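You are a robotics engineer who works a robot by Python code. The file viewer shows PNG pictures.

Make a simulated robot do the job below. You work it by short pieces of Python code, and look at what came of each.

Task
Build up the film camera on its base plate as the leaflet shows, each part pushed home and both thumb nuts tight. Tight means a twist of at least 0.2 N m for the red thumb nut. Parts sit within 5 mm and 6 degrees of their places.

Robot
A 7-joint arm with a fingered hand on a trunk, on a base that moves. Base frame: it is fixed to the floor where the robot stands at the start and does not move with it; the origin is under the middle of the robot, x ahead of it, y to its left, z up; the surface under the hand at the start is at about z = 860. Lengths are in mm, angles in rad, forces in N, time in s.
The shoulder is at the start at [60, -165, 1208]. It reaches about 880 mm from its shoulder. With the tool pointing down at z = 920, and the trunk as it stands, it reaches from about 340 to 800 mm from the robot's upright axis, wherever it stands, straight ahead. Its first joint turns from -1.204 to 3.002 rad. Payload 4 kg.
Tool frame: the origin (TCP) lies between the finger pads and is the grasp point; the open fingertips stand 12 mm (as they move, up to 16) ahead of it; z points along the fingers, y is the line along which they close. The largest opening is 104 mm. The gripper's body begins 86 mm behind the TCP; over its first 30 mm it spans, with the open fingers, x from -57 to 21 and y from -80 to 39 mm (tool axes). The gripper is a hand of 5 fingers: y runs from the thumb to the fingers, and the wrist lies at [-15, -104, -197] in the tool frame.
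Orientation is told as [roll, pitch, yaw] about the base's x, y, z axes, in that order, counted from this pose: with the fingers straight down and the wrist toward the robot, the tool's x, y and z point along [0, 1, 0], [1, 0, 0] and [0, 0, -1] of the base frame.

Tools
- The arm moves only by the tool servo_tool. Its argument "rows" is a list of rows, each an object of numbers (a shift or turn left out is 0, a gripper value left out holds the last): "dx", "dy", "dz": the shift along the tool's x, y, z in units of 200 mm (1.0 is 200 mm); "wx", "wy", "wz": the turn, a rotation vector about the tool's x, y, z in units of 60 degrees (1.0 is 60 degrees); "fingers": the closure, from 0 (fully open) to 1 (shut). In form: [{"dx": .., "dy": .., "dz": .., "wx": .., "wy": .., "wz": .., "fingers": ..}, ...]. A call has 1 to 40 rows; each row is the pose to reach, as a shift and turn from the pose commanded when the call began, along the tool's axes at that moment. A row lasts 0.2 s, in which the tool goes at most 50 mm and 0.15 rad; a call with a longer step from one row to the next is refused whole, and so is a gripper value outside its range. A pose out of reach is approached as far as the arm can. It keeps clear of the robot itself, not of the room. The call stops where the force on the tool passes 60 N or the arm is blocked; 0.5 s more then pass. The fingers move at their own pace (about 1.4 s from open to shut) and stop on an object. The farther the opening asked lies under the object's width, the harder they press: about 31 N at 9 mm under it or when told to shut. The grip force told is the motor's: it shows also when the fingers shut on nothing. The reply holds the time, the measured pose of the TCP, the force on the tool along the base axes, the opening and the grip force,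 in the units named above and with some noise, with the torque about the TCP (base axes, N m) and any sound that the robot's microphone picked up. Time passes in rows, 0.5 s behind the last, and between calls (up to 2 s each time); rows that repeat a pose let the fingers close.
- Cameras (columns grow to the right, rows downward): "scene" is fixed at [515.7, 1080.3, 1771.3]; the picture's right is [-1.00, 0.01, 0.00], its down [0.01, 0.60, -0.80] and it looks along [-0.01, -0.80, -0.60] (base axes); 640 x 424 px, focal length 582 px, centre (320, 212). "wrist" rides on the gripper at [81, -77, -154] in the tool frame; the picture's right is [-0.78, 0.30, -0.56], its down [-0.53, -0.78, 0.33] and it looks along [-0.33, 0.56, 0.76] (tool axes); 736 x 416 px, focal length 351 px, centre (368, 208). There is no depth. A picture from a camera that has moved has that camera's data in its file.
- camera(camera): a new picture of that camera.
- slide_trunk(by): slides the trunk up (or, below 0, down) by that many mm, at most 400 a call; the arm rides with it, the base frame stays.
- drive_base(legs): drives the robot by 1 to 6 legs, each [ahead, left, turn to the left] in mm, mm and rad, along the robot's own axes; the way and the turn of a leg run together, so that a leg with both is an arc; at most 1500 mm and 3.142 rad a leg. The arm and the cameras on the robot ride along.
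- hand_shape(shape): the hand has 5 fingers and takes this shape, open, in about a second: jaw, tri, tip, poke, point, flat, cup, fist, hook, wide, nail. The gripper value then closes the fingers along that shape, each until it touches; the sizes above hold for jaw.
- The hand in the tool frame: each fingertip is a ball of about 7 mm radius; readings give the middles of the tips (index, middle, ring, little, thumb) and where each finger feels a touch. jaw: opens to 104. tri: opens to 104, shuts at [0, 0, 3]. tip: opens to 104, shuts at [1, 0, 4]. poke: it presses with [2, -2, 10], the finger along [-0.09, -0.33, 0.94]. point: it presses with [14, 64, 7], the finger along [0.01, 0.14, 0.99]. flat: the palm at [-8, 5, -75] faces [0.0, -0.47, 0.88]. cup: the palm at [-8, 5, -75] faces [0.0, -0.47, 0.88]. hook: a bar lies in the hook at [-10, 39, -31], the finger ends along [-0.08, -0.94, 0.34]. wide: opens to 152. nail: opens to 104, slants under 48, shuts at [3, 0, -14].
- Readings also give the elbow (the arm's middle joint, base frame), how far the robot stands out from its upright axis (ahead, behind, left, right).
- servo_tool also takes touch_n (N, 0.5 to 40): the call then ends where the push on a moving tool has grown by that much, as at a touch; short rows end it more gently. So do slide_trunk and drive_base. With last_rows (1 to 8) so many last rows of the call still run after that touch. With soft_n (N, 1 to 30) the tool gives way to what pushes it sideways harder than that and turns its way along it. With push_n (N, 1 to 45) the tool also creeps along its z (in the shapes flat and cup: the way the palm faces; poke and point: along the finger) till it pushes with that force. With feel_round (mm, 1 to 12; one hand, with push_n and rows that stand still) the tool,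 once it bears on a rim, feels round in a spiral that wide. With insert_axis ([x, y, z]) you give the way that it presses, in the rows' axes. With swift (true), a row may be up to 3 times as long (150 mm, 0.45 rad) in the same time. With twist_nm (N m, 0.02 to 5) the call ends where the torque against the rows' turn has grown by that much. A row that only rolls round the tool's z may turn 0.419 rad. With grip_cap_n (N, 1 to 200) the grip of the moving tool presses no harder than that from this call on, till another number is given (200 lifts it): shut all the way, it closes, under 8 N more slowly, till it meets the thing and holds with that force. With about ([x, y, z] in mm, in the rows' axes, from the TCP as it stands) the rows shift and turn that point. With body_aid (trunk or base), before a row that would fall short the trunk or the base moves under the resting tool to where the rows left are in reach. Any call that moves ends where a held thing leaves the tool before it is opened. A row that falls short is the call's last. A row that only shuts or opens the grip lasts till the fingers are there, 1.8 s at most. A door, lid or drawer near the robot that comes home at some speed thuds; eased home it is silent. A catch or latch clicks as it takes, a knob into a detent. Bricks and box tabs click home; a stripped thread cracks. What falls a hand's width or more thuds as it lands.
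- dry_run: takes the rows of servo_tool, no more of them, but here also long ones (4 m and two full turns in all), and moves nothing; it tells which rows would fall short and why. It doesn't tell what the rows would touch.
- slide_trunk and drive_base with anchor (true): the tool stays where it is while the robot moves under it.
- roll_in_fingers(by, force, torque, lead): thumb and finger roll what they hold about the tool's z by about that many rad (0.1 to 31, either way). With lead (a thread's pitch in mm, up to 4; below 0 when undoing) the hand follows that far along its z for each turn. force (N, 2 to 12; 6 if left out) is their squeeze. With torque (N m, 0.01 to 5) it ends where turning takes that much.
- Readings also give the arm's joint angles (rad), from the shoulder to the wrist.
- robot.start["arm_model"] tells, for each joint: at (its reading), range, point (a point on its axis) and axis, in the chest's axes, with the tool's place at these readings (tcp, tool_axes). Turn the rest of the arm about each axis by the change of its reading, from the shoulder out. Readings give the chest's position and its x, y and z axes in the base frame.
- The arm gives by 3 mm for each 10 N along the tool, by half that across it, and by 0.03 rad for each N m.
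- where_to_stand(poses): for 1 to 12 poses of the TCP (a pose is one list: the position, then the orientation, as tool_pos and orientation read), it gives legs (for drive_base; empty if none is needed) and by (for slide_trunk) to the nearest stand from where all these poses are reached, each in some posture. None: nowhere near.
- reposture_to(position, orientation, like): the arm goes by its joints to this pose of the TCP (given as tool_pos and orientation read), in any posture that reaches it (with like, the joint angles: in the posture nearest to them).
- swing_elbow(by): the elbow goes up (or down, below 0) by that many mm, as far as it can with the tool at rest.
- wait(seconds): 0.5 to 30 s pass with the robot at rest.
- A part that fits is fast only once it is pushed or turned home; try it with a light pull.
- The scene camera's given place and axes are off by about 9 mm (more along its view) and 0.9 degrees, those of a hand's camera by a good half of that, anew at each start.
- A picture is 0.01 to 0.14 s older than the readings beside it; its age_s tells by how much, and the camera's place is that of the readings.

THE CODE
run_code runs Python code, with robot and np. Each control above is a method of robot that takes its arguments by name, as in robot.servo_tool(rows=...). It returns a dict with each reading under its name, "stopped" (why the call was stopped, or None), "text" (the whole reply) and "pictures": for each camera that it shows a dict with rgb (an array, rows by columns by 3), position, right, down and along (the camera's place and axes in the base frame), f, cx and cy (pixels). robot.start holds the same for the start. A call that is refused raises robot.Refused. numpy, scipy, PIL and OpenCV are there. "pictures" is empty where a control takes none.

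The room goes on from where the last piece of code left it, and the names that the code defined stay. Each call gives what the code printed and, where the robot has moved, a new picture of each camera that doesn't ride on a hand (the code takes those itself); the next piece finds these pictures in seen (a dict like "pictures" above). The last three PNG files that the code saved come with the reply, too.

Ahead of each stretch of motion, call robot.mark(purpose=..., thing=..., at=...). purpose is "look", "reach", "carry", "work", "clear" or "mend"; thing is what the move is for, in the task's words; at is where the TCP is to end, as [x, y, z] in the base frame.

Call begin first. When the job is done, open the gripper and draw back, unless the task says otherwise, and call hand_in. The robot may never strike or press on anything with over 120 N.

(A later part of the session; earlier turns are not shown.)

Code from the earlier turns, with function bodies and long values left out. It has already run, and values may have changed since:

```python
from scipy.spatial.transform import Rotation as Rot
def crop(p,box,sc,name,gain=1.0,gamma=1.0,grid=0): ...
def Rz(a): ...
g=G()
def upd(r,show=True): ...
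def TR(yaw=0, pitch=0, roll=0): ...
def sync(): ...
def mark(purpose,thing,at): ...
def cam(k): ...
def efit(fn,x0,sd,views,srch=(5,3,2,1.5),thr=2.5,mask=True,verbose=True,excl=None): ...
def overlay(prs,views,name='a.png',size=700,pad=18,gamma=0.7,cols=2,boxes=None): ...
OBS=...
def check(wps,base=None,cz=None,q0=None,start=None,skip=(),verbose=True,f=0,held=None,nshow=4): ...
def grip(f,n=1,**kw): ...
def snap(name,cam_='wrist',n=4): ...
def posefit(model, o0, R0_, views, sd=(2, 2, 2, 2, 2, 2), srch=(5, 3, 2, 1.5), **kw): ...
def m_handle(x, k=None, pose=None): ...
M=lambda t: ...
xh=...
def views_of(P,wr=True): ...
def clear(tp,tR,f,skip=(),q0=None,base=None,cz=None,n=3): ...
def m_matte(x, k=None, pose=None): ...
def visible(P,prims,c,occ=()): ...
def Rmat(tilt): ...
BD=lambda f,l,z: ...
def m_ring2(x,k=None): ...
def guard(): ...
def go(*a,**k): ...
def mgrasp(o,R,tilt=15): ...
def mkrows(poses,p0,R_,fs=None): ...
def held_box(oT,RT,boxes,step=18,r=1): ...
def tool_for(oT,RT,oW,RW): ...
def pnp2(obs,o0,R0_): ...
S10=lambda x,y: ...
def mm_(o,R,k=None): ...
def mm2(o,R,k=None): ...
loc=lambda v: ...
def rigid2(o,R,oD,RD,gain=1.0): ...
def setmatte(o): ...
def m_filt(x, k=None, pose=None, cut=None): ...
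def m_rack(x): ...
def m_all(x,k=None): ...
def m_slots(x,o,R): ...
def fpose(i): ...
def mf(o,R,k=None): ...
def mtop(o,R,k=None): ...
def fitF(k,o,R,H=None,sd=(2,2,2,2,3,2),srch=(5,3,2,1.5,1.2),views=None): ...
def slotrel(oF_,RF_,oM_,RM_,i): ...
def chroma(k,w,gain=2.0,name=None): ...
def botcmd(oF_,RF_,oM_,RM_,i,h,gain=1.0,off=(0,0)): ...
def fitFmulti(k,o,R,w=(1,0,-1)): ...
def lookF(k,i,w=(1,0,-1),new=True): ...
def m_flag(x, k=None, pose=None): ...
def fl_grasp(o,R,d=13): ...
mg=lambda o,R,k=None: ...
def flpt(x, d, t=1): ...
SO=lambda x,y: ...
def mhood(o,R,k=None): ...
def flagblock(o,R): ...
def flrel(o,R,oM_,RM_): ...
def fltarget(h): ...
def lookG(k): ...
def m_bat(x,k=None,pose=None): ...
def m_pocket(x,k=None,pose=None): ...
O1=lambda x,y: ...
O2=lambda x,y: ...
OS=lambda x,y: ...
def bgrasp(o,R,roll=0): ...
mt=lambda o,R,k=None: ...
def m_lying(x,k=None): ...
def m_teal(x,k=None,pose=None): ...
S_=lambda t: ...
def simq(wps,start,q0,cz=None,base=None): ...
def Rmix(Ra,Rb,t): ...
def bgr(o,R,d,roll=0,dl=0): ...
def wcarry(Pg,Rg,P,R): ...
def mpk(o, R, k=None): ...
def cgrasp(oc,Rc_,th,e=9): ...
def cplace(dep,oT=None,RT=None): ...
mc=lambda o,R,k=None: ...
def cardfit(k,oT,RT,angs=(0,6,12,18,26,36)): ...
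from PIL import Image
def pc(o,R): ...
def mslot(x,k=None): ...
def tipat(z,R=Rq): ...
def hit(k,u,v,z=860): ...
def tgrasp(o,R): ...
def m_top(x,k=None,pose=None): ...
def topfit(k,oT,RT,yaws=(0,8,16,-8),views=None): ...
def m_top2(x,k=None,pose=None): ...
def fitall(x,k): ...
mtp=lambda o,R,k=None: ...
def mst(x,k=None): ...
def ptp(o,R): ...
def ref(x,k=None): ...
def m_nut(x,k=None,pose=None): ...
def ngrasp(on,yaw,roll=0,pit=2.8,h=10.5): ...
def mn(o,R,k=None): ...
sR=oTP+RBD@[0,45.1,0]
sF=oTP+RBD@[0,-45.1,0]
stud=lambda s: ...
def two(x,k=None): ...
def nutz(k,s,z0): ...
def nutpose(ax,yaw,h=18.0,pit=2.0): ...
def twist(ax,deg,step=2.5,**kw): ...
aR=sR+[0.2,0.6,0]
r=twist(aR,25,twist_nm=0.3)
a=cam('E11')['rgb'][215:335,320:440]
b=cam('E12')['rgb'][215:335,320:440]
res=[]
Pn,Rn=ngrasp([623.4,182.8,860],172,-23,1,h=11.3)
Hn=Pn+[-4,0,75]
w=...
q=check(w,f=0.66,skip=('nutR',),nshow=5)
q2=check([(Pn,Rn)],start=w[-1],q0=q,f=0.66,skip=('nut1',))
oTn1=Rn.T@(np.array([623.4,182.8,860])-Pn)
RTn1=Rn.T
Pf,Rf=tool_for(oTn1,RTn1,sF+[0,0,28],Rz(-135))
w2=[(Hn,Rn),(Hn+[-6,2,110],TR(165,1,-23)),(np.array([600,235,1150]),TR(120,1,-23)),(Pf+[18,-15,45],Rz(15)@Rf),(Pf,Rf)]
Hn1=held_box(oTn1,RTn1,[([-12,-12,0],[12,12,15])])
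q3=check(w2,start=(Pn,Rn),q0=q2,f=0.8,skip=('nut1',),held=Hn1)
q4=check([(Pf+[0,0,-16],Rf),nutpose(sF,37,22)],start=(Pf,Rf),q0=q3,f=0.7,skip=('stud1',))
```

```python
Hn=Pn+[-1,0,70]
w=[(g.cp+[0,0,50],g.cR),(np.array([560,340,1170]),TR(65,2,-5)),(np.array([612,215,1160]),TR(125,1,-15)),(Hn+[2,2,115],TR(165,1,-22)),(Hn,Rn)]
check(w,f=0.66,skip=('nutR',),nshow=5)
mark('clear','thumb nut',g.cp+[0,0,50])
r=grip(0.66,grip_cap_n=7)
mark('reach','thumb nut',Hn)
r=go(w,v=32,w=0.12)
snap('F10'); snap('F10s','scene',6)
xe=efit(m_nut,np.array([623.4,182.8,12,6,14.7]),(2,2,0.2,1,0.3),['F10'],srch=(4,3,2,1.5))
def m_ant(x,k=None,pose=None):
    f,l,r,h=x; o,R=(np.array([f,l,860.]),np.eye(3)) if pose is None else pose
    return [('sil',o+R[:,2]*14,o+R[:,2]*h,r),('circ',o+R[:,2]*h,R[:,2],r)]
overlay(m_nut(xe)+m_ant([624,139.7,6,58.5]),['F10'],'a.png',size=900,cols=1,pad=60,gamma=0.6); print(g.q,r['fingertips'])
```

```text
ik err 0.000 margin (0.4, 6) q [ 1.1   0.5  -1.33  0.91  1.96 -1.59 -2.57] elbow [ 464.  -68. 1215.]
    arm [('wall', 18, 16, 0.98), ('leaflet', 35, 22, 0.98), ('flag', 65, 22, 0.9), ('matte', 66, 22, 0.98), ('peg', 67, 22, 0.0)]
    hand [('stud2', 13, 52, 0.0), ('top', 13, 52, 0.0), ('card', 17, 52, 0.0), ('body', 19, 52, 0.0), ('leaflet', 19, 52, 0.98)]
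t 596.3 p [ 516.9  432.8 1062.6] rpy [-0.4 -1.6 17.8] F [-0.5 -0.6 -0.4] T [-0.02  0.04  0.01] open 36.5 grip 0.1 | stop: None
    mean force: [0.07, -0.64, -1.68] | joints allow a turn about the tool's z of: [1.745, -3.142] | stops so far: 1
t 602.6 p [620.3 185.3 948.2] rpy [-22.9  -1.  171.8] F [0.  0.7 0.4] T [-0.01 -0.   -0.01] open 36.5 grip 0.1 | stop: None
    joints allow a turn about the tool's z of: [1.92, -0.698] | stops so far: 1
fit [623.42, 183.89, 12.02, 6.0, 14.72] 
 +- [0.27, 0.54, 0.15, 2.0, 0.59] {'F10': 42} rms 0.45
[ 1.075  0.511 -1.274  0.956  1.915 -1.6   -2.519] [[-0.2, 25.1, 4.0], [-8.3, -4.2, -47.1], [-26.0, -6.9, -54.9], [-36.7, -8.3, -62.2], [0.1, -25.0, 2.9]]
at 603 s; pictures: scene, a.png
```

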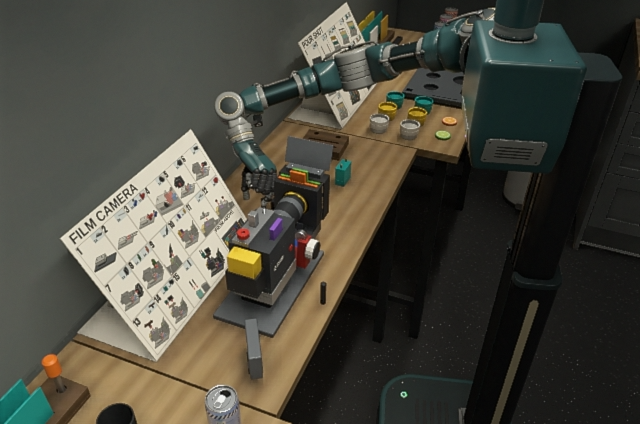

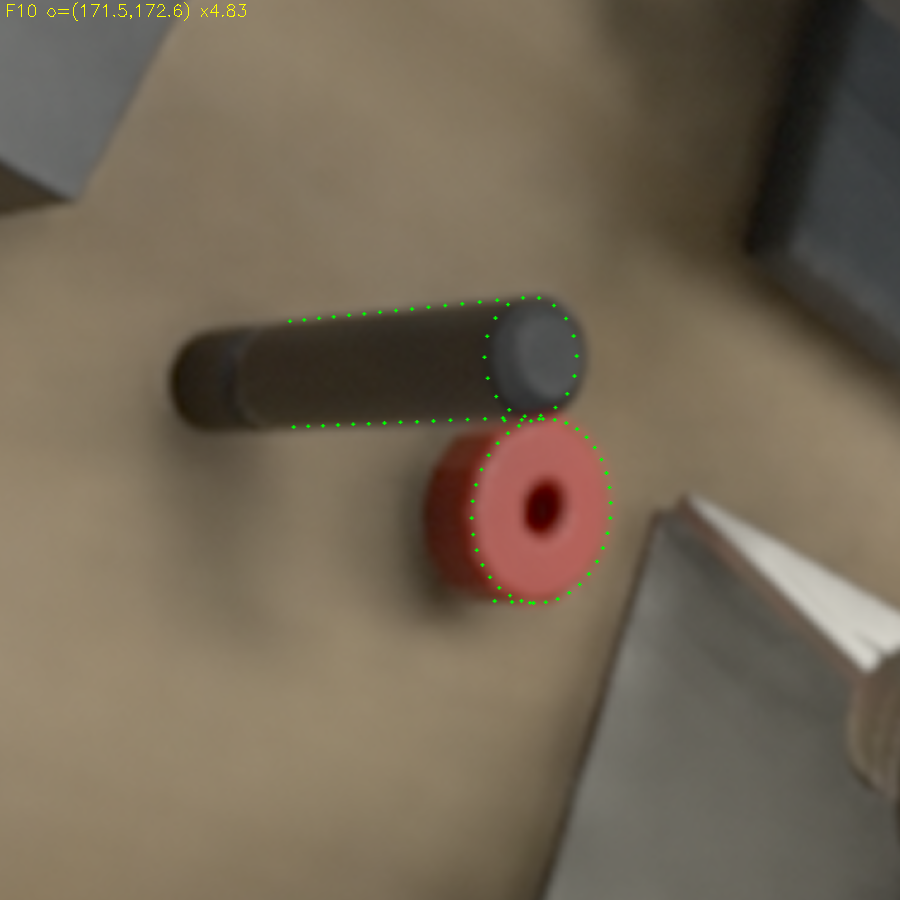

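```python
Pn,Rn=ngrasp([623.4,183.6,860],172,-23,1.4,h=11.3)
mark('reach','thumb nut',Pn)
r=go([(Pn+[0,0,12],Rn)],v=9,touch_n=3)
snap('F11'); snap('F11s','scene',6)
xe=efit(m_nut,xe,(2,2,0.2,1,0.3),['F11'],srch=(4,3,2,1.5))
tp=np.array(r['fingertips'])@g.R.T+g.p; print(((tp-[xe[0],xe[1],860])@Rz(172)).round(1)[[0,4]],r.get('touch'))
overlay(m_nut(xe)+m_ant([624,139.7,6,58.5]),['F11'],'a.png',size=900,cols=1,pad=70,gamma=0.6)
crop(cam('F11s'),(225,150,295,220),10,'b.png',gamma=0.7)
```

```text
t 605.4 p [621.3 182.  888.7] rpy [-22.6  -1.7 171.6] F [-0.2  0.1  0.3] T [-0.02 -0.01 -0.01] open 36.5 grip 0.0 | stop: None
    joints allow a turn about the tool's z of: [2.094, -0.524] | stops so far: 1
fit [622.99, 185.11, 11.77, 6.0, 14.71] 
 +- [0.4, 0.79, 0.2, 2.0, 0.58] {'F11': 34} rms 0.59
[[ 26.5   1.4  25.8]
 [-23.6   2.4  25.2]] None
at 605 s; pictures: scene, a.png, b.png
```

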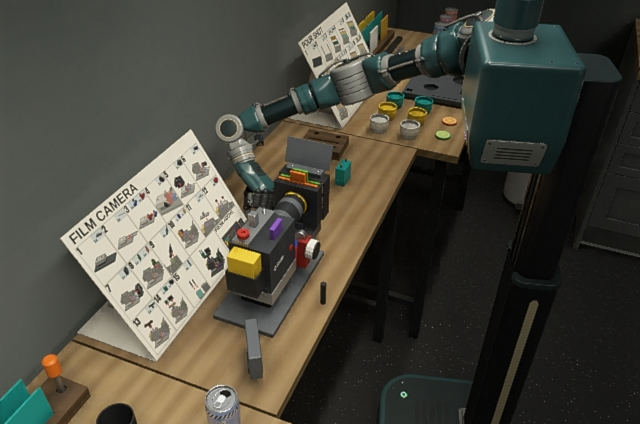

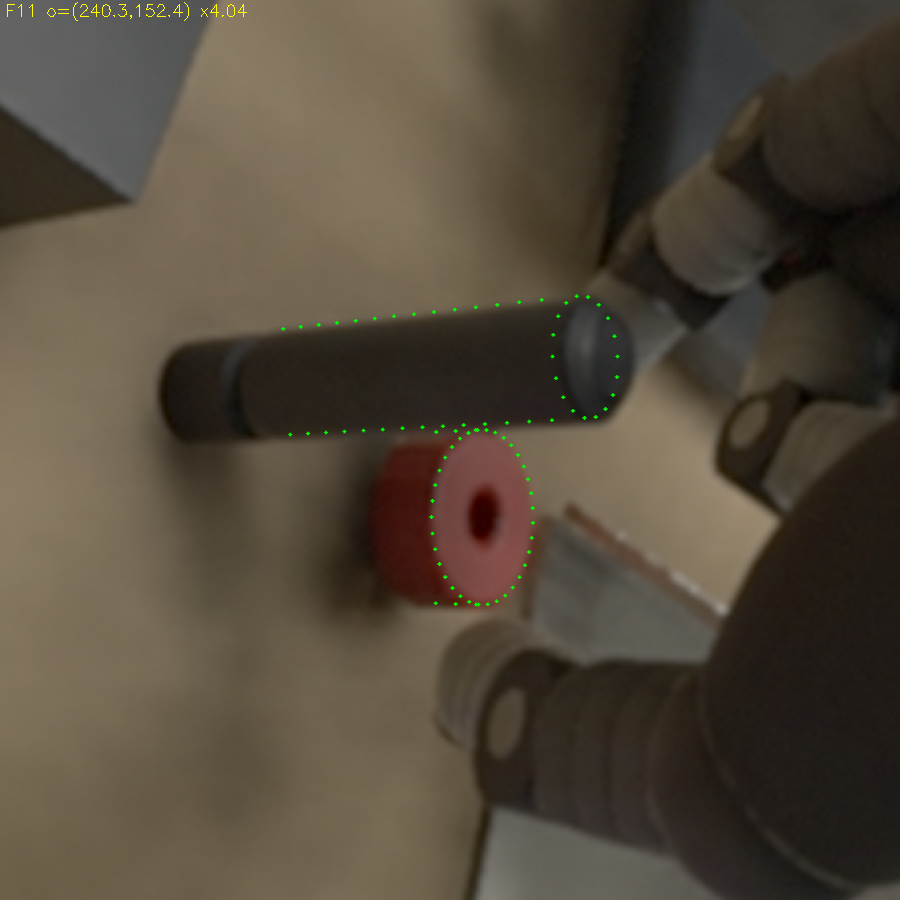

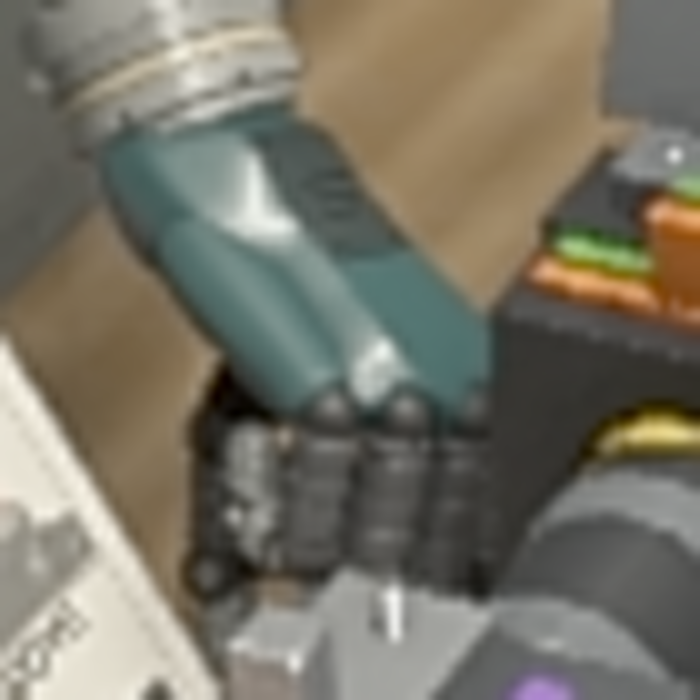

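```python
r=go([(g.cp+Rz(172)@[-1.4,-1.0,0]+[0,0,-14.0],g.cR)],v=4,touch_n=3)
snap('F12')
xe=efit(m_nut,xe,(2,2,0.1,1,0.3),['F12'],srch=(4,3,2,1.5))
tp=np.array(r['fingertips'])@g.R.T+g.p; d=((tp-[xe[0],xe[1],860])@Rz(172)).round(1)[[0,4]]; print(d,r.get('touch'))
overlay(m_nut(xe)+m_ant([624,139.7,6,58.5]),['F12'],'a.png',size=900,cols=1,pad=70,gamma=0.6)
```

```text
t 606.9 p [623.  182.  874.7] rpy [-22.6  -1.7 171.6] F [-0.3 -0.2  0.4] T [-0.    0.01 -0.02] open 36.5 grip 0.0 | stop: None
    joints allow a turn about the tool's z of: [2.094, -0.524] | stops so far: 1
fit [622.28, 183.92, 11.74, 6.0, 14.65] 
 +- [0.39, 0.86, 0.14, 2.0, 0.57] {'F12': 38} rms 0.64
[[ 24.2  -0.1  11.8]
 [-25.9   0.9  11.2]] None
at 607 s; pictures: scene, a.png
```

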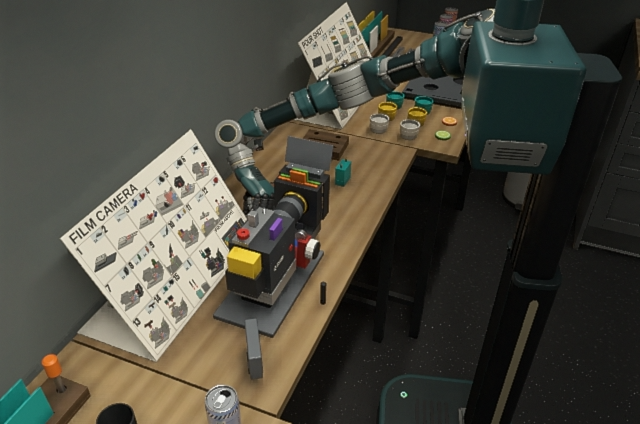

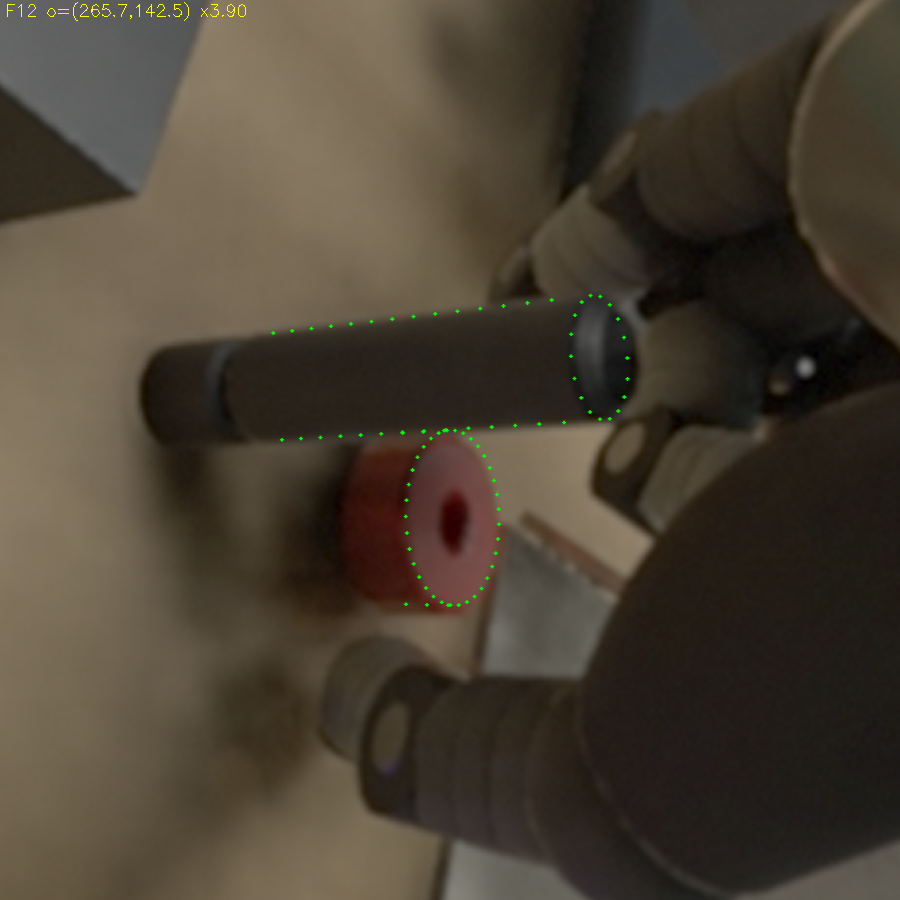

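```python
r=go([(g.cp+[0,0,-1.0],g.cR)],v=3,ease=False,nmin=1)
r=grip(1.0,n=2,grip_cap_n=7); print(r['fingertips'])
mark('carry','thumb nut',sF+[0,0,40])
r=go([(g.cp+[0,0,24],g.cR)],v=9)
print(r['fingertips'])
snap('F13')
oF,RF=posefit(mn,g.p+g.R@[0.7,-0.5,3.3]-[0,0,10.5],np.eye(3),['F13'],sd=(1,1,1,4,4,0.1),srch=(5,3,2,1.5))
print(g.R.T@(oF-g.p),RF[:,2],[None if t is None else ((g.p+g.R@np.array(t)-oF)@RF).round(1) for t in (r.get('touch') or [])])
overlay(mn(oF,RF)+m_ant([624,139.7,6,58.5]),['F13'],'a.png',size=800,cols=1,pad=45,gamma=0.6)
```

```text
t 607.4 p [623.6 184.4 872.8] rpy [-22.6  -1.7 171.6] F [-0.4  0.4  0.3] T [ 0.03  0.02 -0.01] open 36.5 grip 0.1 | stop: None
    joints allow a turn about the tool's z of: [2.094, -0.524] | stops so far: 1
t 609.1 p [623.9 184.6 873. ] rpy [-22.6  -1.7 171.6] F [-0.2  0.9  0.2] T [0.02 0.04 0.02] open 21.1 grip 6.9 | stop: None
    mean force: [-0.23, 0.01, 0.17] | touch: [[0.8, 10.9, 3.5], -, -, -, [1.8, -13.1, 2.2]] | joints allow a turn about the tool's z of: [2.094, -0.524] | stops so far: 1
[[0.6, 14.5, 3.7], [-8.3, -4.0, -53.5], [-25.4, -6.9, -61.2], [-36.4, -6.7, -67.4], [1.1, -19.2, 2.8]]
t 610.5 p [624.8 183.7 901.3] rpy [-22.7  -1.5 171.7] F [ 0.1  1.1 -0.4] T [ 0.04 -0.01  0.  ] open 21.1 grip 7.3 | stop: None
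    touch: [[0.2, 10.5, 3.7], -, -, -, [2.2, -13.2, 2.2]] | joints allow a turn about the tool's z of: [2.094, -0.524] | stops so far: 1
[[0.8, 16.3, 4.3], [-8.0, -1.8, -59.1], [-25.1, -4.2, -66.0], [-37.0, -4.8, -69.9], [1.1, -19.2, 2.8]]
fit [0.15, -0.84, -1.22, -0.81, -1.21, 0.0] 
 +- [0.98, 1.61, 1.06, 1.38, 2.63, 0.2] {'F13': 29} rms 0.61
[ 5.97532312 -1.07570158 13.78701598] [-0.02113549  0.01417717  0.9996761 ] [array([-10.7,   2.9,  12.1]), None, None, None, array([12.4, -3. , 11.5])]
at 611 s; pictures: scene, a.png
```

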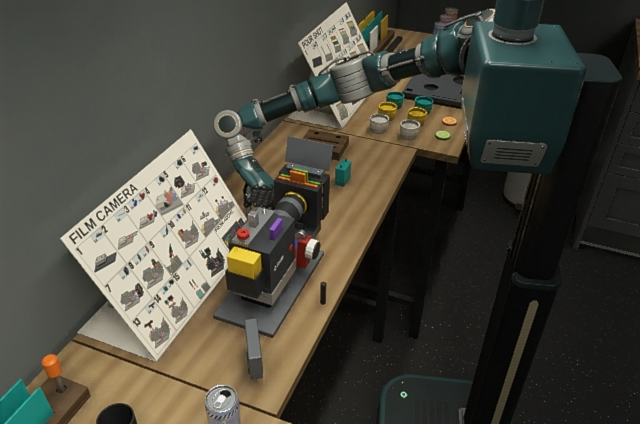

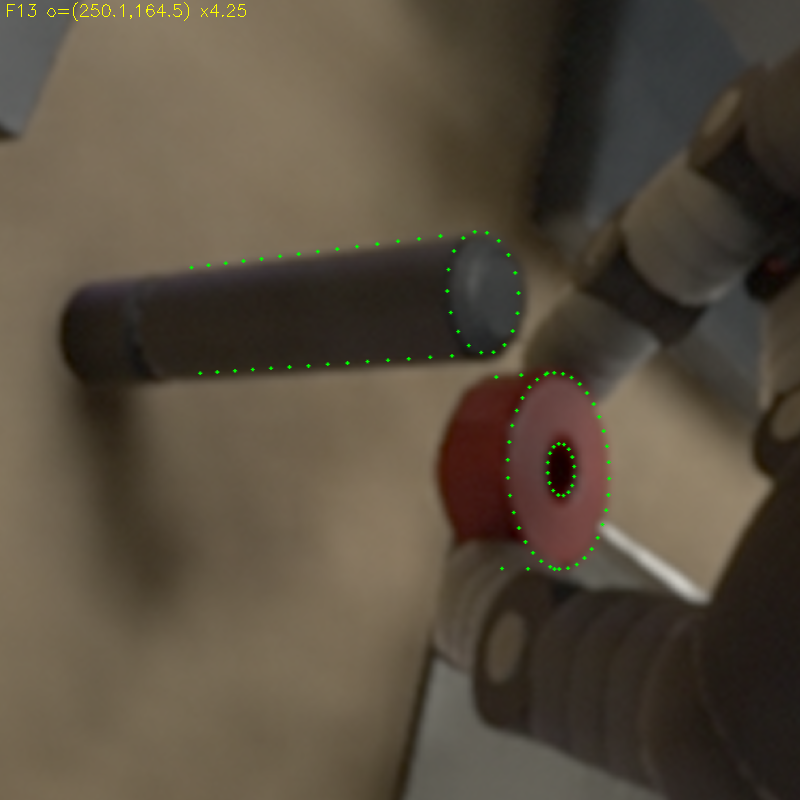

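```python
oTn1,RTn1=g.R.T@(oF-g.p),g.R.T
Pf,Rf=tool_for(oTn1,RTn1,sF+[0.3,0,28],Rz(-132))
w2=[(Hn+[0,0,10],Rn),(Hn+[2,2,115],TR(165,1,-23)),(np.array([604,235,1150]),TR(120,1,-23)),(Pf+[18,-15,48],Rz(15)@Rf),(Pf,Rf)]
Hn1=held_box(oTn1,RTn1,[([-12,-12,0],[12,12,15])])
check(w2,f=0.8,skip=('nut1',),held=Hn1)
r=go(w2,v=32)
print(r['fingertips'])
snap('F14'); snap('F14s','scene',8)
oF4,RF4=posefit(mn,g.p+g.R@oTn1,np.eye(3),['F14','F14s'],sd=(1.5,1.5,1,4,4,0.1),srch=(4,3,2,1.5))
print(g.R.T@(oF4-g.p),oF4-sF,RF4[:,2])
dE=efit(ref,np.zeros(3),(2,2,0.3),['F14'],srch=(3,2,1.5))
overlay(mn(oF4,RF4)+stud(sF),['F14','F14s'],'a.png',size=800,cols=2,pad=22,gamma=0.7)
```

```text
ik err 0.000 margin (0.27, 6) q [ 1.19  0.27 -1.45  1.96  0.46 -1.74  0.95] elbow [ 478.   12. 1229.]
    arm [('wall', 15, 16, 0.0), ('leaflet', 22, 22, 0.0), ('ant2', 60, 22, 0.0), ('flag', 65, 22, 0.11)]
    hand [('stud1', 14, 0, 0.97), ('peg', 16, 1, 0.97), ('leaflet', 17, 52, 0.0), ('top', 23, 0, 0.97)]
    held [('leaflet', 12, 7, 0.0), ('stud1', 13, 0, 0.97), ('top', 20, 0, 0.97), ('peg', 21, 0, 0.97)]
t 616.0 p [ 517.6  341.2 1084.5] rpy [-22.8  -1.2  39.5] F [0.3 0.  0.5] T [ 0.01  0.01 -0.03] open 19.4 grip 3.5 | stop: None
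    touch: [[-1.2, 11.0, 4.5], -, -, -, [1.8, -14.1, 3.3]] | joints allow a turn about the tool's z of: [1.92, -3.84] | stops so far: 1
[[-0.1, 16.2, 3.7], [-7.9, -2.4, -53.6], [-25.4, -5.7, -62.3], [-37.2, -7.1, -67.1], [1.1, -19.2, 2.8]]
fit [-0.65, -1.28, 1.73, -2.55, -0.3, 0.0] 
 +- [0.89, 0.72, 0.59, 2.4, 1.51, 0.2] {'F14': 31, 'F14s': 58} rms 0.66
[ 4.76094062 -2.3556564  12.38874564] [ 0.91348083 -0.68202518 31.29263712] [-0.00527272  0.04448562  0.99899611]
fit [0.89, 0.1, 0.15] 
 +- [0.1, 0.07, 0.16] {'F14': 287} rms 0.71
at 616 s; pictures: scene, a.png
```

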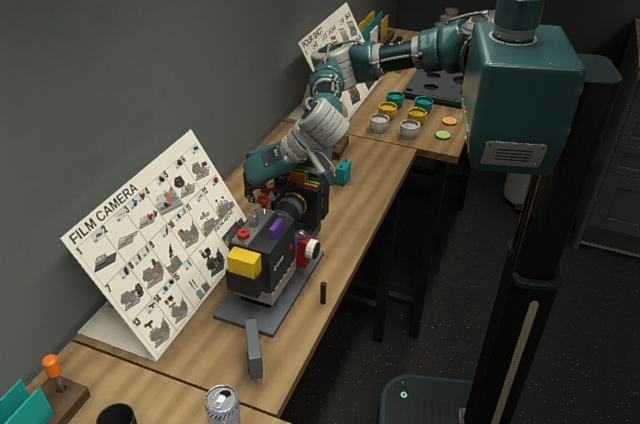

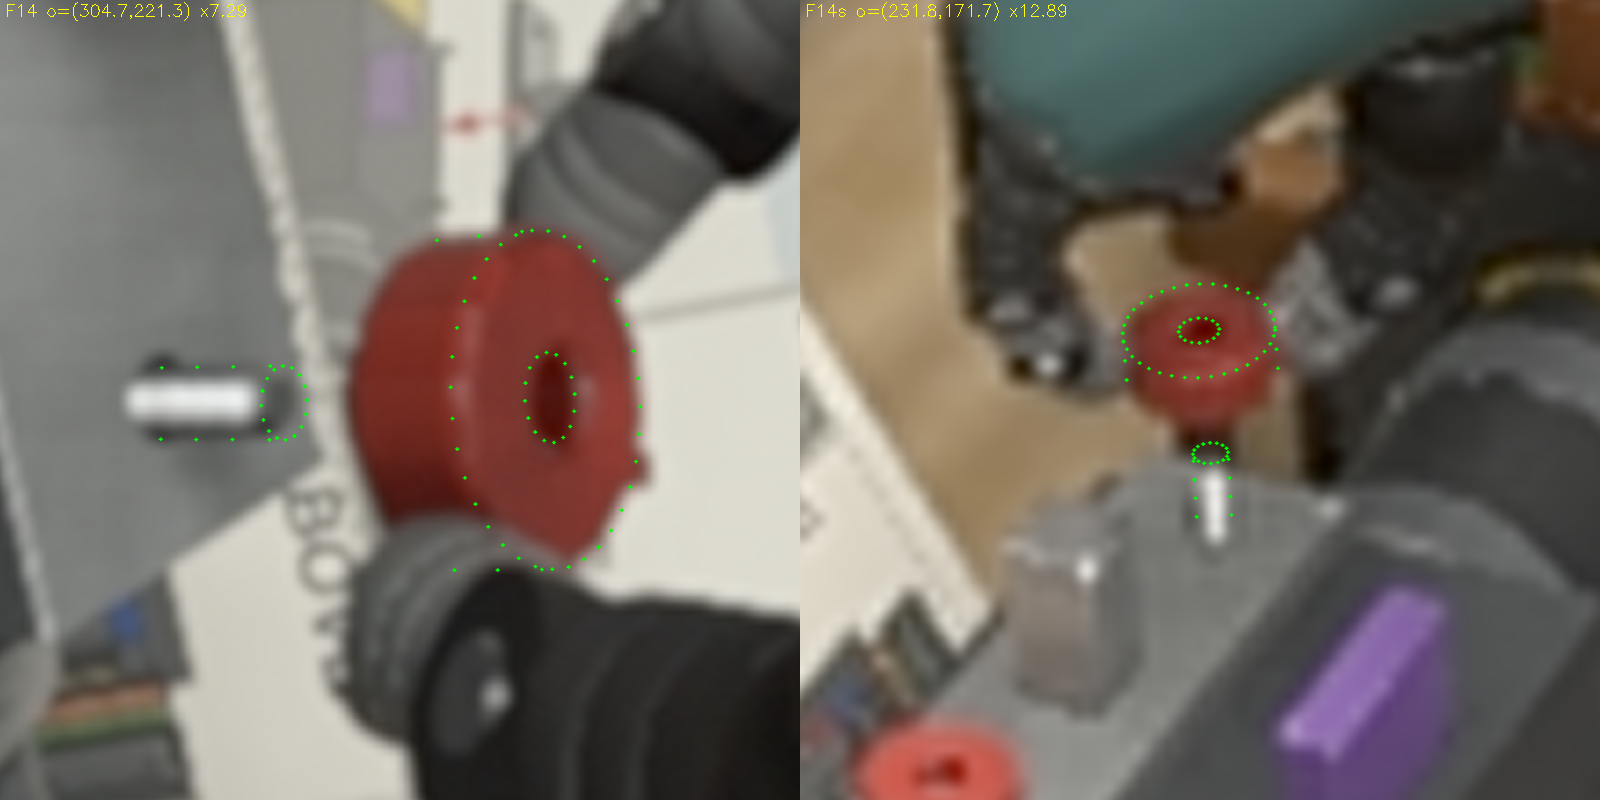

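```python
oTn1=g.R.T@(oF4-g.p); p0=g.cp.copy()
r=go([(p0+[-0.4,0.7,-6],g.cR),(p0+[-0.4,0.7,-22],g.cR)],v=2.2,rnd=1,ease=False,touch_n=3.2)
print(r['fingertips'], g.p+g.R@oTn1-sF)
snap('F15'); snap('F15s','scene',8)
oF5,RF5=posefit(mn,g.p+g.R@oTn1,np.eye(3),['F15','F15s'],sd=(1.5,1.5,1,4,4,0.1),srch=(4,3,2,1.5))
print(g.R.T@(oF5-g.p),oF5-sF,RF5[:,2])
overlay(mn(oF5,RF5)+stud(sF),['F15','F15s'],'a.png',size=700,cols=2,pad=22,gamma=0.7)
```

```text
t 618.9 p [ 515.4  343.1 1065.1] rpy [-22.7  -1.2  39.6] F [ 0.9 -0.1  2.9] T [-0.    0.01  0.04] open 17.7 grip 4.8 | stop: stopped in row 11: the force on the tool changed by as much as was asked; the commanded pose now lies on the row's line, as far along as the tool got
    touch: [[-1.5, 10.7, 5.2], -, -, -, [1.2, -12.9, 3.3]] | joints allow a turn about the tool's z of: [1.92, -3.84] | stops so far: 1 | stopped in row 11: the force on the tool changed by as much as was asked; the commanded pose now lies on the row's line, as far along as the tool got
[[-0.1, 16.2, 3.7], [-7.1, -2.4, -55.9], [-24.9, -5.2, -62.9], [-37.7, -5.5, -68.0], [0.9, -17.9, 3.1]] [-1.30110502  1.2378645  11.89183831]
fit [0.77, -0.5, 0.48, -0.55, -0.26, -0.0] 
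 +- [0.9, 0.68, 0.57, 2.23, 1.47, 0.2] {'F15': 29, 'F15s': 58} rms 0.49
[ 3.77306833 -2.06513358 12.29218306] [-0.52803878  0.74260779 12.36797786] [-0.00458246  0.0096098   0.99994332]
at 619 s; pictures: scene, a.png
```

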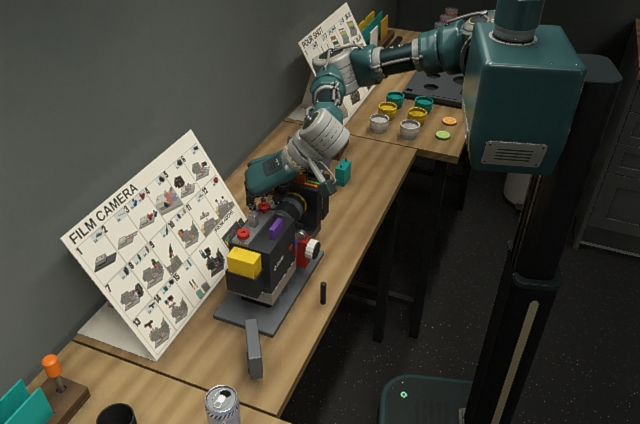

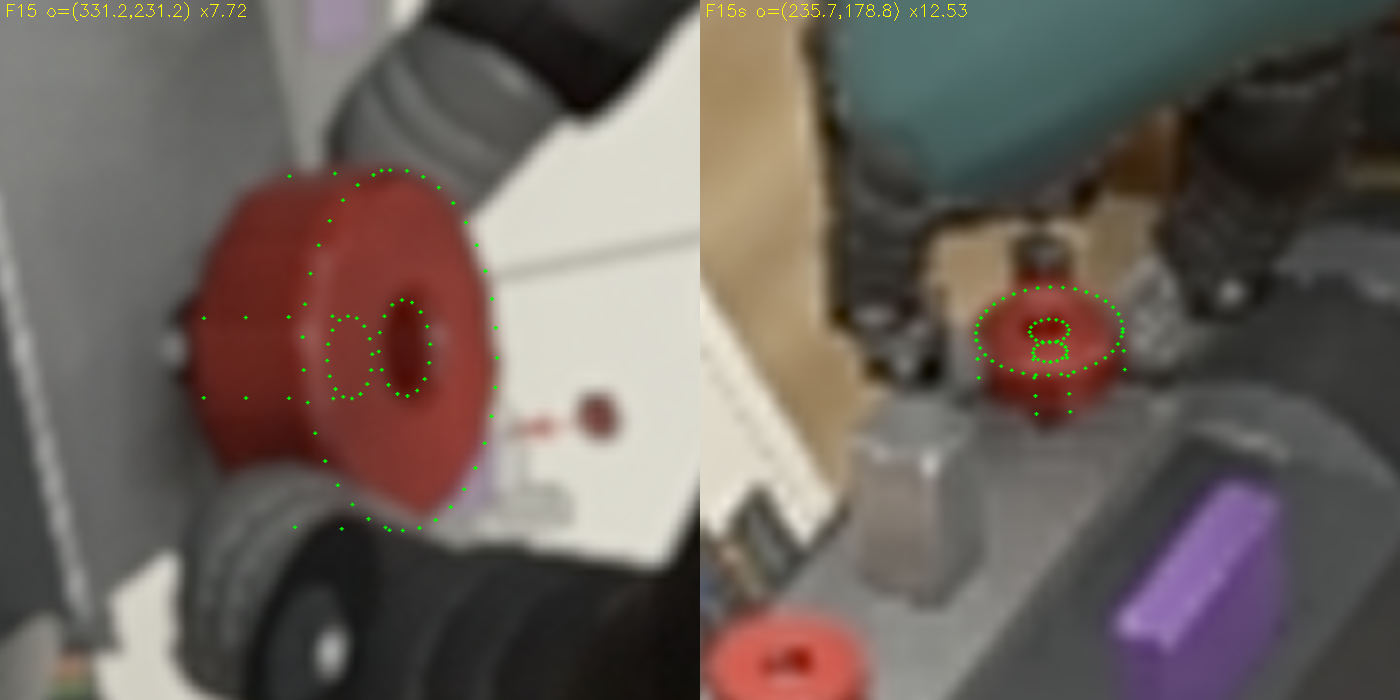

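```python
aF=sF+[0.0,0.4,0]
tipm=g.p+g.R@[0.5,-0.9,3.4]; print(tipm-aF)
Pq,Rq=nutpose(aF,40,h=tipm[2]-aF[2]-0.3)
mark('work','thumb nut',Pq+[0,0,-4])
r=go([(Pq,Rq)],v=5,w=0.08); print(r['fingertips'])
snap('F16'); snap('F16s','scene',6); oF6,_=nutz('F16',sF,12)
tp=np.array(r['fingertips'])@g.R.T+g.p; d=((tp-oF6)@Rz(40)).round(1)[[0,4]]; print(d)
if abs(d[:,1].mean())<2.5 and 8<d[:,2].mean()<13:
    r=upd(robot.roll_in_fingers(by=18,force=7,torque=0.08,lead=1.5)); sync(); print(r['text'][-200:])
    snap('F17'); snap('F17s','scene',8); oF7,RF7=nutz('F17',sF,8.5)
    overlay(mn(oF7,RF7)+stud(sF),['F17','F17s'],'a.png',size=700,cols=2,pad=22,gamma=0.7)
```

```text
[-0.0444776   1.27415849 21.85690899]
t 620.8 p [ 515.   339.7 1065.5] rpy [-0.1 -2.2 39.8] F [2.  2.8 2.6] T [ 0.01 -0.03  0.05] open 17.4 grip 7.2 | stop: None
    touch: [[0.1, 12.5, 3.9], -, -, -, [1.8, -12.7, 3.2]] | joints allow a turn about the tool's z of: [1.92, -3.84] | stops so far: 1
[[0.3, 15.2, 5.5], [-9.0, -2.2, -58.7], [-25.3, -4.5, -64.9], [-37.3, -6.1, -70.7], [2.3, -17.6, 2.4]]
fit [-0.56, -0.01, -0.53, 0.0, -0.17, -0.0] 
 +- [0.54, 0.36, 0.64, 0.92, 0.86, 0.2] {'F16': 27, 'F16s': 58} rms 0.52
nut [ 0.04 -0.21 11.47]
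[[ 14.9   0.2   9.2]
 [-18.    2.3  11.1]]
t 674.2 p [ 516.5  337.2 1059.7] rpy [-0.2 -2.2 39.7] F [ 0.3  0.1 -0.8] T [0.04 0.02 0.01] open 25.1 grip 0.0 | stop: None
    touch: [[13.9, 19.9, 13.6], -, -, -, -] | stops so far: 1 | fingers rolled: 17.977 | strokes: 27
40.0, 240.0, 370.0]
chest position: [113.9, 108.8, 1346.9]
chest axes: [[0.9911, -0.1334, -0.0025], [0.1334, 0.9911, 0.0018], [0.0023, -0.0021, 1.0]]
stops so far: 1
fingers rolled: 17.977
strokes: 27
fit [-0.38, 0.2, -1.36, -0.2, -0.27, 0.0] 
 +- [0.58, 0.29, 0.65, 0.89, 0.8, 0.2] {'F17': 49, 'F17s': 58} rms 0.61
nut [ 0.22 -0.    7.14]
at 674 s; pictures: scene, a.png
```

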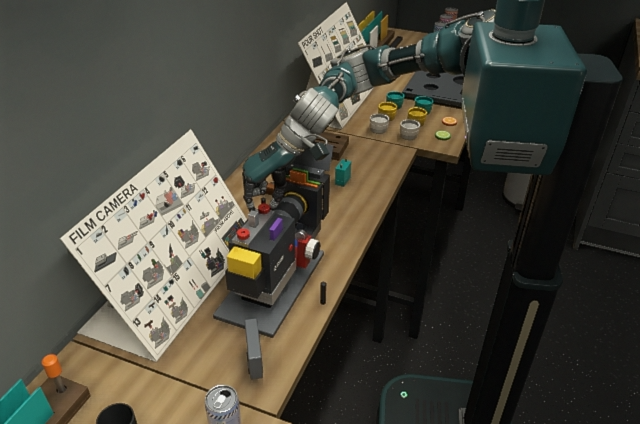

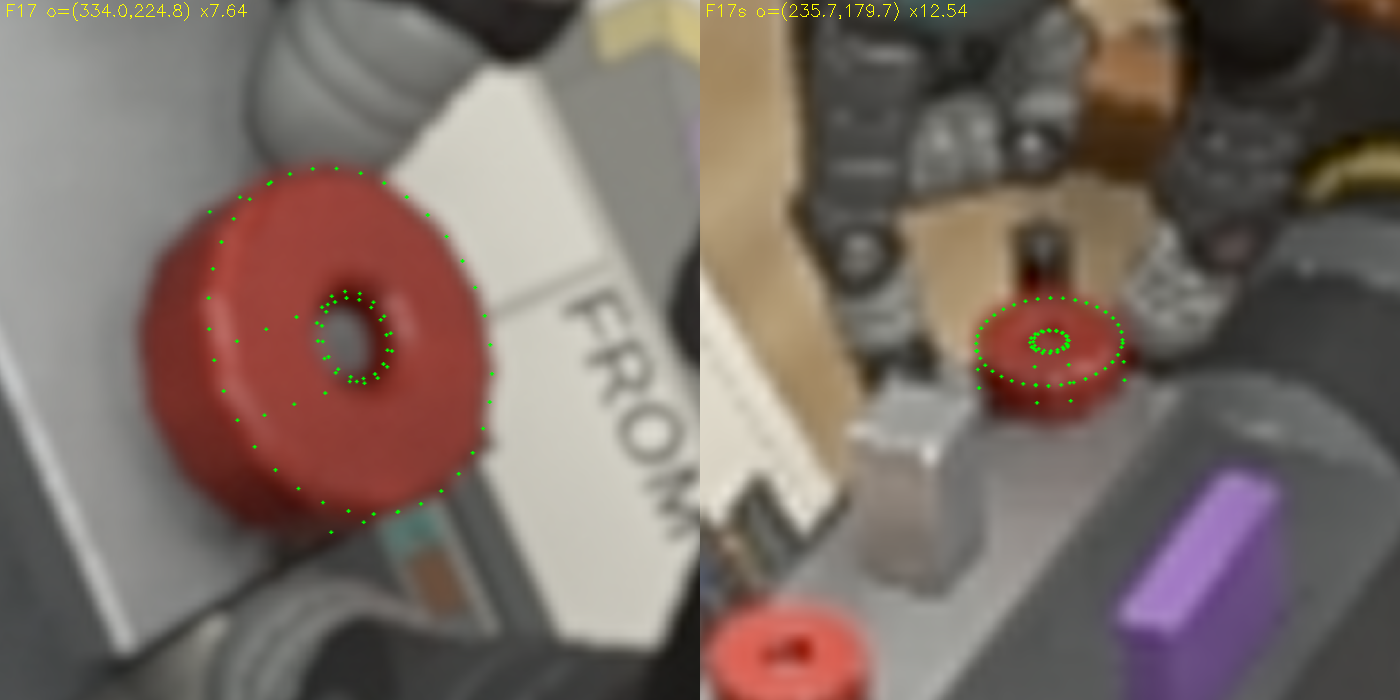

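```python
aF=sF+[0.2,0.1,0]
Pq,Rq=nutpose(aF,58,h=19.0)
print(clear(Pq,Rq,0.66,skip=('stud1','top','body')))
r=go([(Pq,Rq)],v=4,w=0.1,f=0.68)
tp=np.array(r['fingertips'])@g.R.T+g.p; d=((tp-aF)@Rz(58)).round(1)[[0,4]]; print(d,r.get('touch'))
e=d.mean(0)-[-0.3,0,19]
if np.abs(e[:2]).max()>1.3:
    r=go([(g.cp-Rz(58)@[e[0],e[1],0]*0.8,g.cR)],v=3,ease=False,nmin=1)
r=grip(1.0,n=2,grip_cap_n=28); print(r['fingertips'],r.get('touch'))
r=twist(aF,55,step=3,twist_nm=0.3)
snap('F18')
crop(cam('F18'),(320,215,440,335),6,'a.png',gamma=0.7)
```

```text
(array([ 1.12486177,  0.54376732, -1.34304432,  1.96423442,  0.81365715,
       -1.13940027,  0.66536927]), np.float64(0.0), np.float64(0.55), [[(5, 'peg'), (16, 'ring'), (20, 'lens')], [(82, 'flag'), (85, 'peg'), (88, 'orangeT')]])
t 675.7 p [ 515.9  343.3 1063.1] rpy [-0.1 -1.9 58.2] F [1.4 0.  0.5] T [-0.03 -0.01  0.01] open 33.2 grip 0.0 | stop: None
    joints allow a turn about the tool's z of: [2.269, -3.491] | stops so far: 1
[[ 26.5   1.3  19.9]
 [-22.3   0.7  19.8]] None
t 676.3 p [ 516.1  340.  1062.5] rpy [-0.1 -1.9 58.1] F [0.8 0.9 0.6] T [-0.03  0.01 -0.01] open 33.5 grip 0.0 | stop: None
    joints allow a turn about the tool's z of: [2.269, -3.491] | stops so far: 1
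t 677.6 p [ 516.2  340.4 1064.3] rpy [ 0.1 -1.8 58.1] F [-0.4 -0.3  0. ] T [ 0.01  0.02 -0.04] open 20.2 grip 27.7 | stop: None
    mean force: [0.07, -0.04, 0.31] | touch: [[0.5, 12.0, 2.7], -, -, -, [-1.2, -10.7, 2.0]] | joints allow a turn about the tool's z of: [2.269, -3.491] | stops so far: 1
[[1.4, 15.9, 2.3], [-9.4, -2.8, -50.1], [-25.4, -6.5, -59.2], [-36.0, -7.4, -64.8], [-0.4, -16.8, 2.3]] [[0.5, 12.0, 2.7], None, None, None, [-1.2, -10.7, 2.0]]
t 681.6 p [ 515.6  340.9 1062.3] rpy [ 0.2 -2.   3.2] F [ 1.3 -1.  -0.6] T [-0.01 -0.01  0.15] open 17.2 grip 28.7 | stop: None
    touch: [[1.7, 12.1, 2.7], -, -, -, [-1.1, -11.2, 3.5]] | joints allow a turn about the tool's z of: [1.396, -4.363] | stops so far: 1
   tips [0.6, 15.0, 3.6] [-1.0, -15.7, 1.6] torque about stud 0.149
at 682 s; pictures: scene, a.png
```

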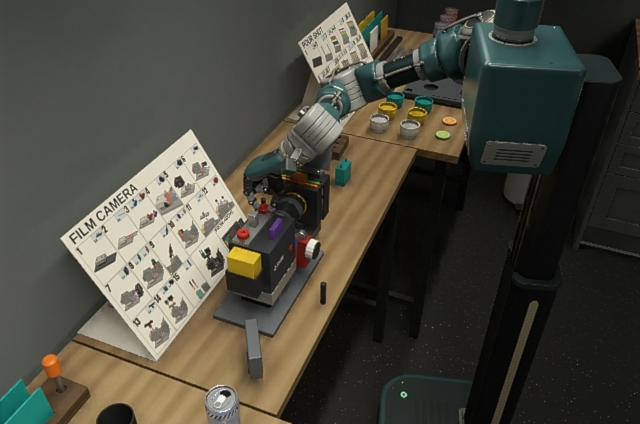

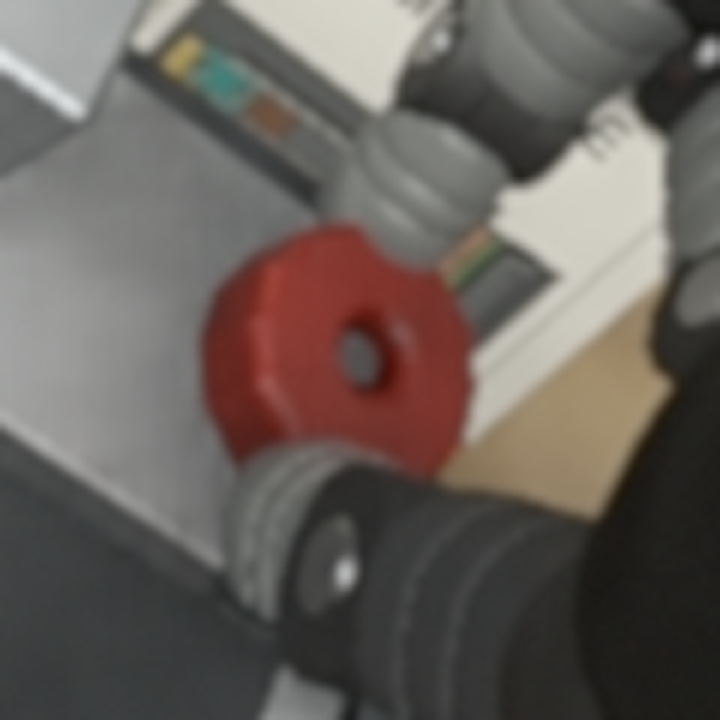

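```python
r=grip(0.7)
Pq,Rq=nutpose(aF,56,h=18.6)
r=go([(Pq,Rq)],v=5,w=0.14)
tp=np.array(r['fingertips'])@g.R.T+g.p; d=((tp-aF)@Rz(56)).round(1)[[0,4]]; print(d,r.get('touch'))
e=d.mean(0)-[-0.3,0,18.6]
if np.abs(e[:2]).max()>1.8:
    r=go([(g.cp-Rz(56)@[e[0],e[1],0]*0.7,g.cR)],v=3,ease=False,nmin=1)
r=grip(1.0,n=2,grip_cap_n=28); print(r['fingertips'],r.get('touch'))
r=twist(aF,52,step=3,twist_nm=0.32)
```

```text
t 683.1 p [ 514.3  341.6 1062.4] rpy [ 0.2 -2.   3.2] F [-0.3  0.4 -1.1] T [ 0.01  0.   -0.01] open 31.7 grip 0.1 | stop: None
    mean force: [0.08, -0.27, 0.23] | joints allow a turn about the tool's z of: [1.396, -4.363] | stops so far: 1
t 685.3 p [ 516.2  342.9 1061.4] rpy [-0.1 -1.8 56.5] F [ 0.4 -0.   1.7] T [-0.02  0.03  0.  ] open 33.1 grip 0.0 | stop: None
    joints allow a turn about the tool's z of: [2.269, -3.491] | stops so far: 1
[[ 25.8   0.7  18.1]
 [-20.2   1.1  18. ]] None
t 685.7 p [ 516.2  340.9 1062.4] rpy [-0.1 -1.8 56.2] F [-0.7  0.4  0. ] T [-0.02  0.02 -0.03] open 33.1 grip 0.1 | stop: None
    joints allow a turn about the tool's z of: [2.269, -3.491] | stops so far: 1
t 687.4 p [ 516.3  341.1 1062.2] rpy [-0.  -1.9 56.1] F [ 0.7 -0.3 -0.6] T [-0.    0.01 -0.06] open 17.0 grip 28.4 | stop: None
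    mean force: [0.07, -0.46, 0.09] | touch: [[1.1, 11.7, 3.1], -, -, -, [-0.2, -11.5, 3.1]] | joints allow a turn about the tool's z of: [2.269, -3.491] | stops so far: 1
[[0.3, 14.9, 3.5], [-7.9, -3.2, -53.8], [-25.2, -7.3, -61.8], [-36.6, -7.9, -66.6], [0.9, -16.6, 2.5]] [[1.1, 11.7, 3.1], None, None, None, [-0.2, -11.5, 3.1]]
t 693.2 p [ 514.8  341.6 1060.8] rpy [-0.2 -1.8  4.6] F [ 0.5 -1.6  1. ] T [-0.01  0.03  0.26] open 15.4 grip 28.4 | stop: None
    touch: [[-0.1, 12.5, 2.9], -, -, -, [0.3, -12.9, 3.7]] | joints allow a turn about the tool's z of: [1.396, -4.363] | stops so far: 1
   tips [-0.6, 15.0, 3.6] [0.1, -15.7, 3.8] torque about stud 0.261
at 693 s; pictures: scene
```

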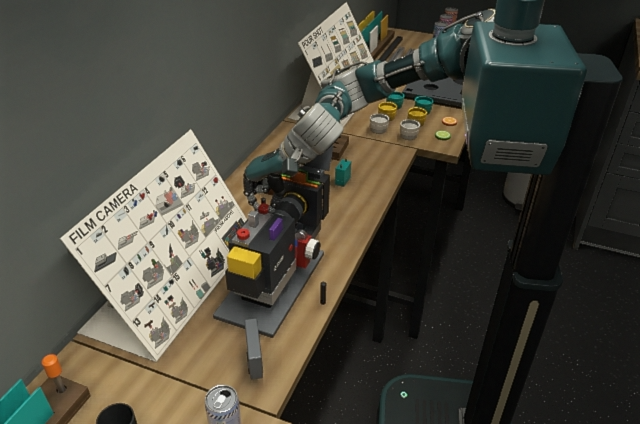

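```python
check([(g.cp,Rz(-14)@g.cR)],f=0.8,skip=('stud1','top','body'))
r=twist(aF,14,step=3.5,twist_nm=0.12)
snap('F19s','scene',6)
```

```text
ik err 0.000 margin (0.02, 6) q [ 1.11  0.2  -1.39  1.86  0.48 -1.99  1.8 ] elbow [ 466.   34. 1204.]
    arm [('flag', 35, 9, 0.2), ('card', 69, 22, 0.6), ('peg', 71, 22, 0.8), ('flagb', 92, 9, 0.4)]
    hand [('ring', 19, 52, 0.0), ('card', 20, 54, 0.8), ('lens', 23, 52, 0.0), ('peg', 28, 52, 0.8)]
t 694.2 p [ 515.4  341.9 1061.8] rpy [-0.1 -1.8 -9.1] F [ 3.1 -1.9  0.5] T [ 0.01 -0.03  0.29] open 14.9 grip 28.0 | stop: None
    touch: [[-0.1, 13.3, 3.9], -, -, -, [1.7, -11.9, 3.2]] | joints allow a turn about the tool's z of: [1.047, -4.712] | stops so far: 1
   tips [-0.2, 16.1, 3.1] [-0.1, -14.9, 2.7] torque about stud 0.286
at 694 s; pictures: scene
```

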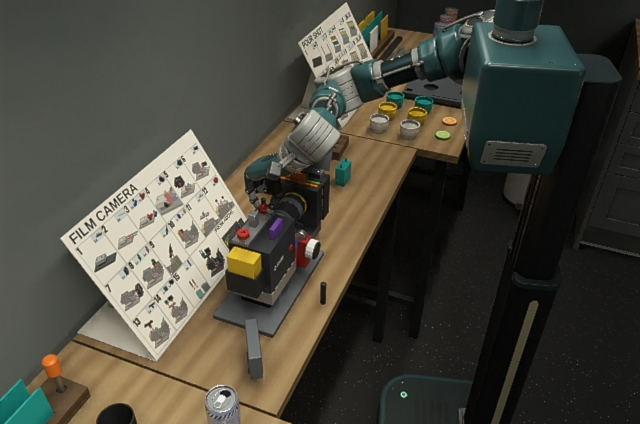

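```python
OBS.pop('nut1'); OBS['nutF']=([503,328,1048],[528,353,1063]); OBS.pop('stud1'); OBS.pop('stud2')
print(xh)
vs=[v for v in views_of(np.array([607,60,875.])) if v[3]=='' and v[2]<330]; print(vs)
overlay(m_handle(xh),['C1','T11','F10','K1'],'a.png',size=800,cols=2,pad=10,gamma=0.6)
```

```text
[607.17142121  39.1325425   -0.96057418 146.60551191  19.13573503
  27.31199459  27.74830099  25.91915835  55.52231658   1.26552389
 -54.38502809  55.11347362   9.46932846  16.70029863]
[('F1', [398.0, 148.0], 318, ''), ('M2', [204.0, 37.0], 328, ''), ('M9', [433.0, 409.0], 289, ''), ('T11', [335.0, 143.0], 325, ''), ('T12', [364.0, 114.0], 292, ''), ('T13', [363.0, 114.0], 292, ''), ('T14', [340.0, 129.0], 311, ''), ('C1', [122.0, 131.0], 146, ''), ('C2', [164.0, 80.0], 101, ''), ('C3', [144.0, 82.0], 120, ''), ('C4', [164.0, 24.0], 95, ''), ('C5', [185.0, 30.0], 87, ''), ('C6', [187.0, 30.0], 88, ''), ('C7', [130.0, 61.0], 114, ''), ('C8', [137.0, 65.0], 114, ''), ('C9', [137.0, 65.0], 114, ''), ('E1', [58.0, 32.0], 257, ''), ('F10', [93.0, 135.0], 192, ''), ('F11', [164.0, 100.0], 140, ''), ('F12', [189.0, 83.0], 129, ''), ('F13', [152.0, 100.0], 151, '')]
at 694 s; pictures: a.png
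```

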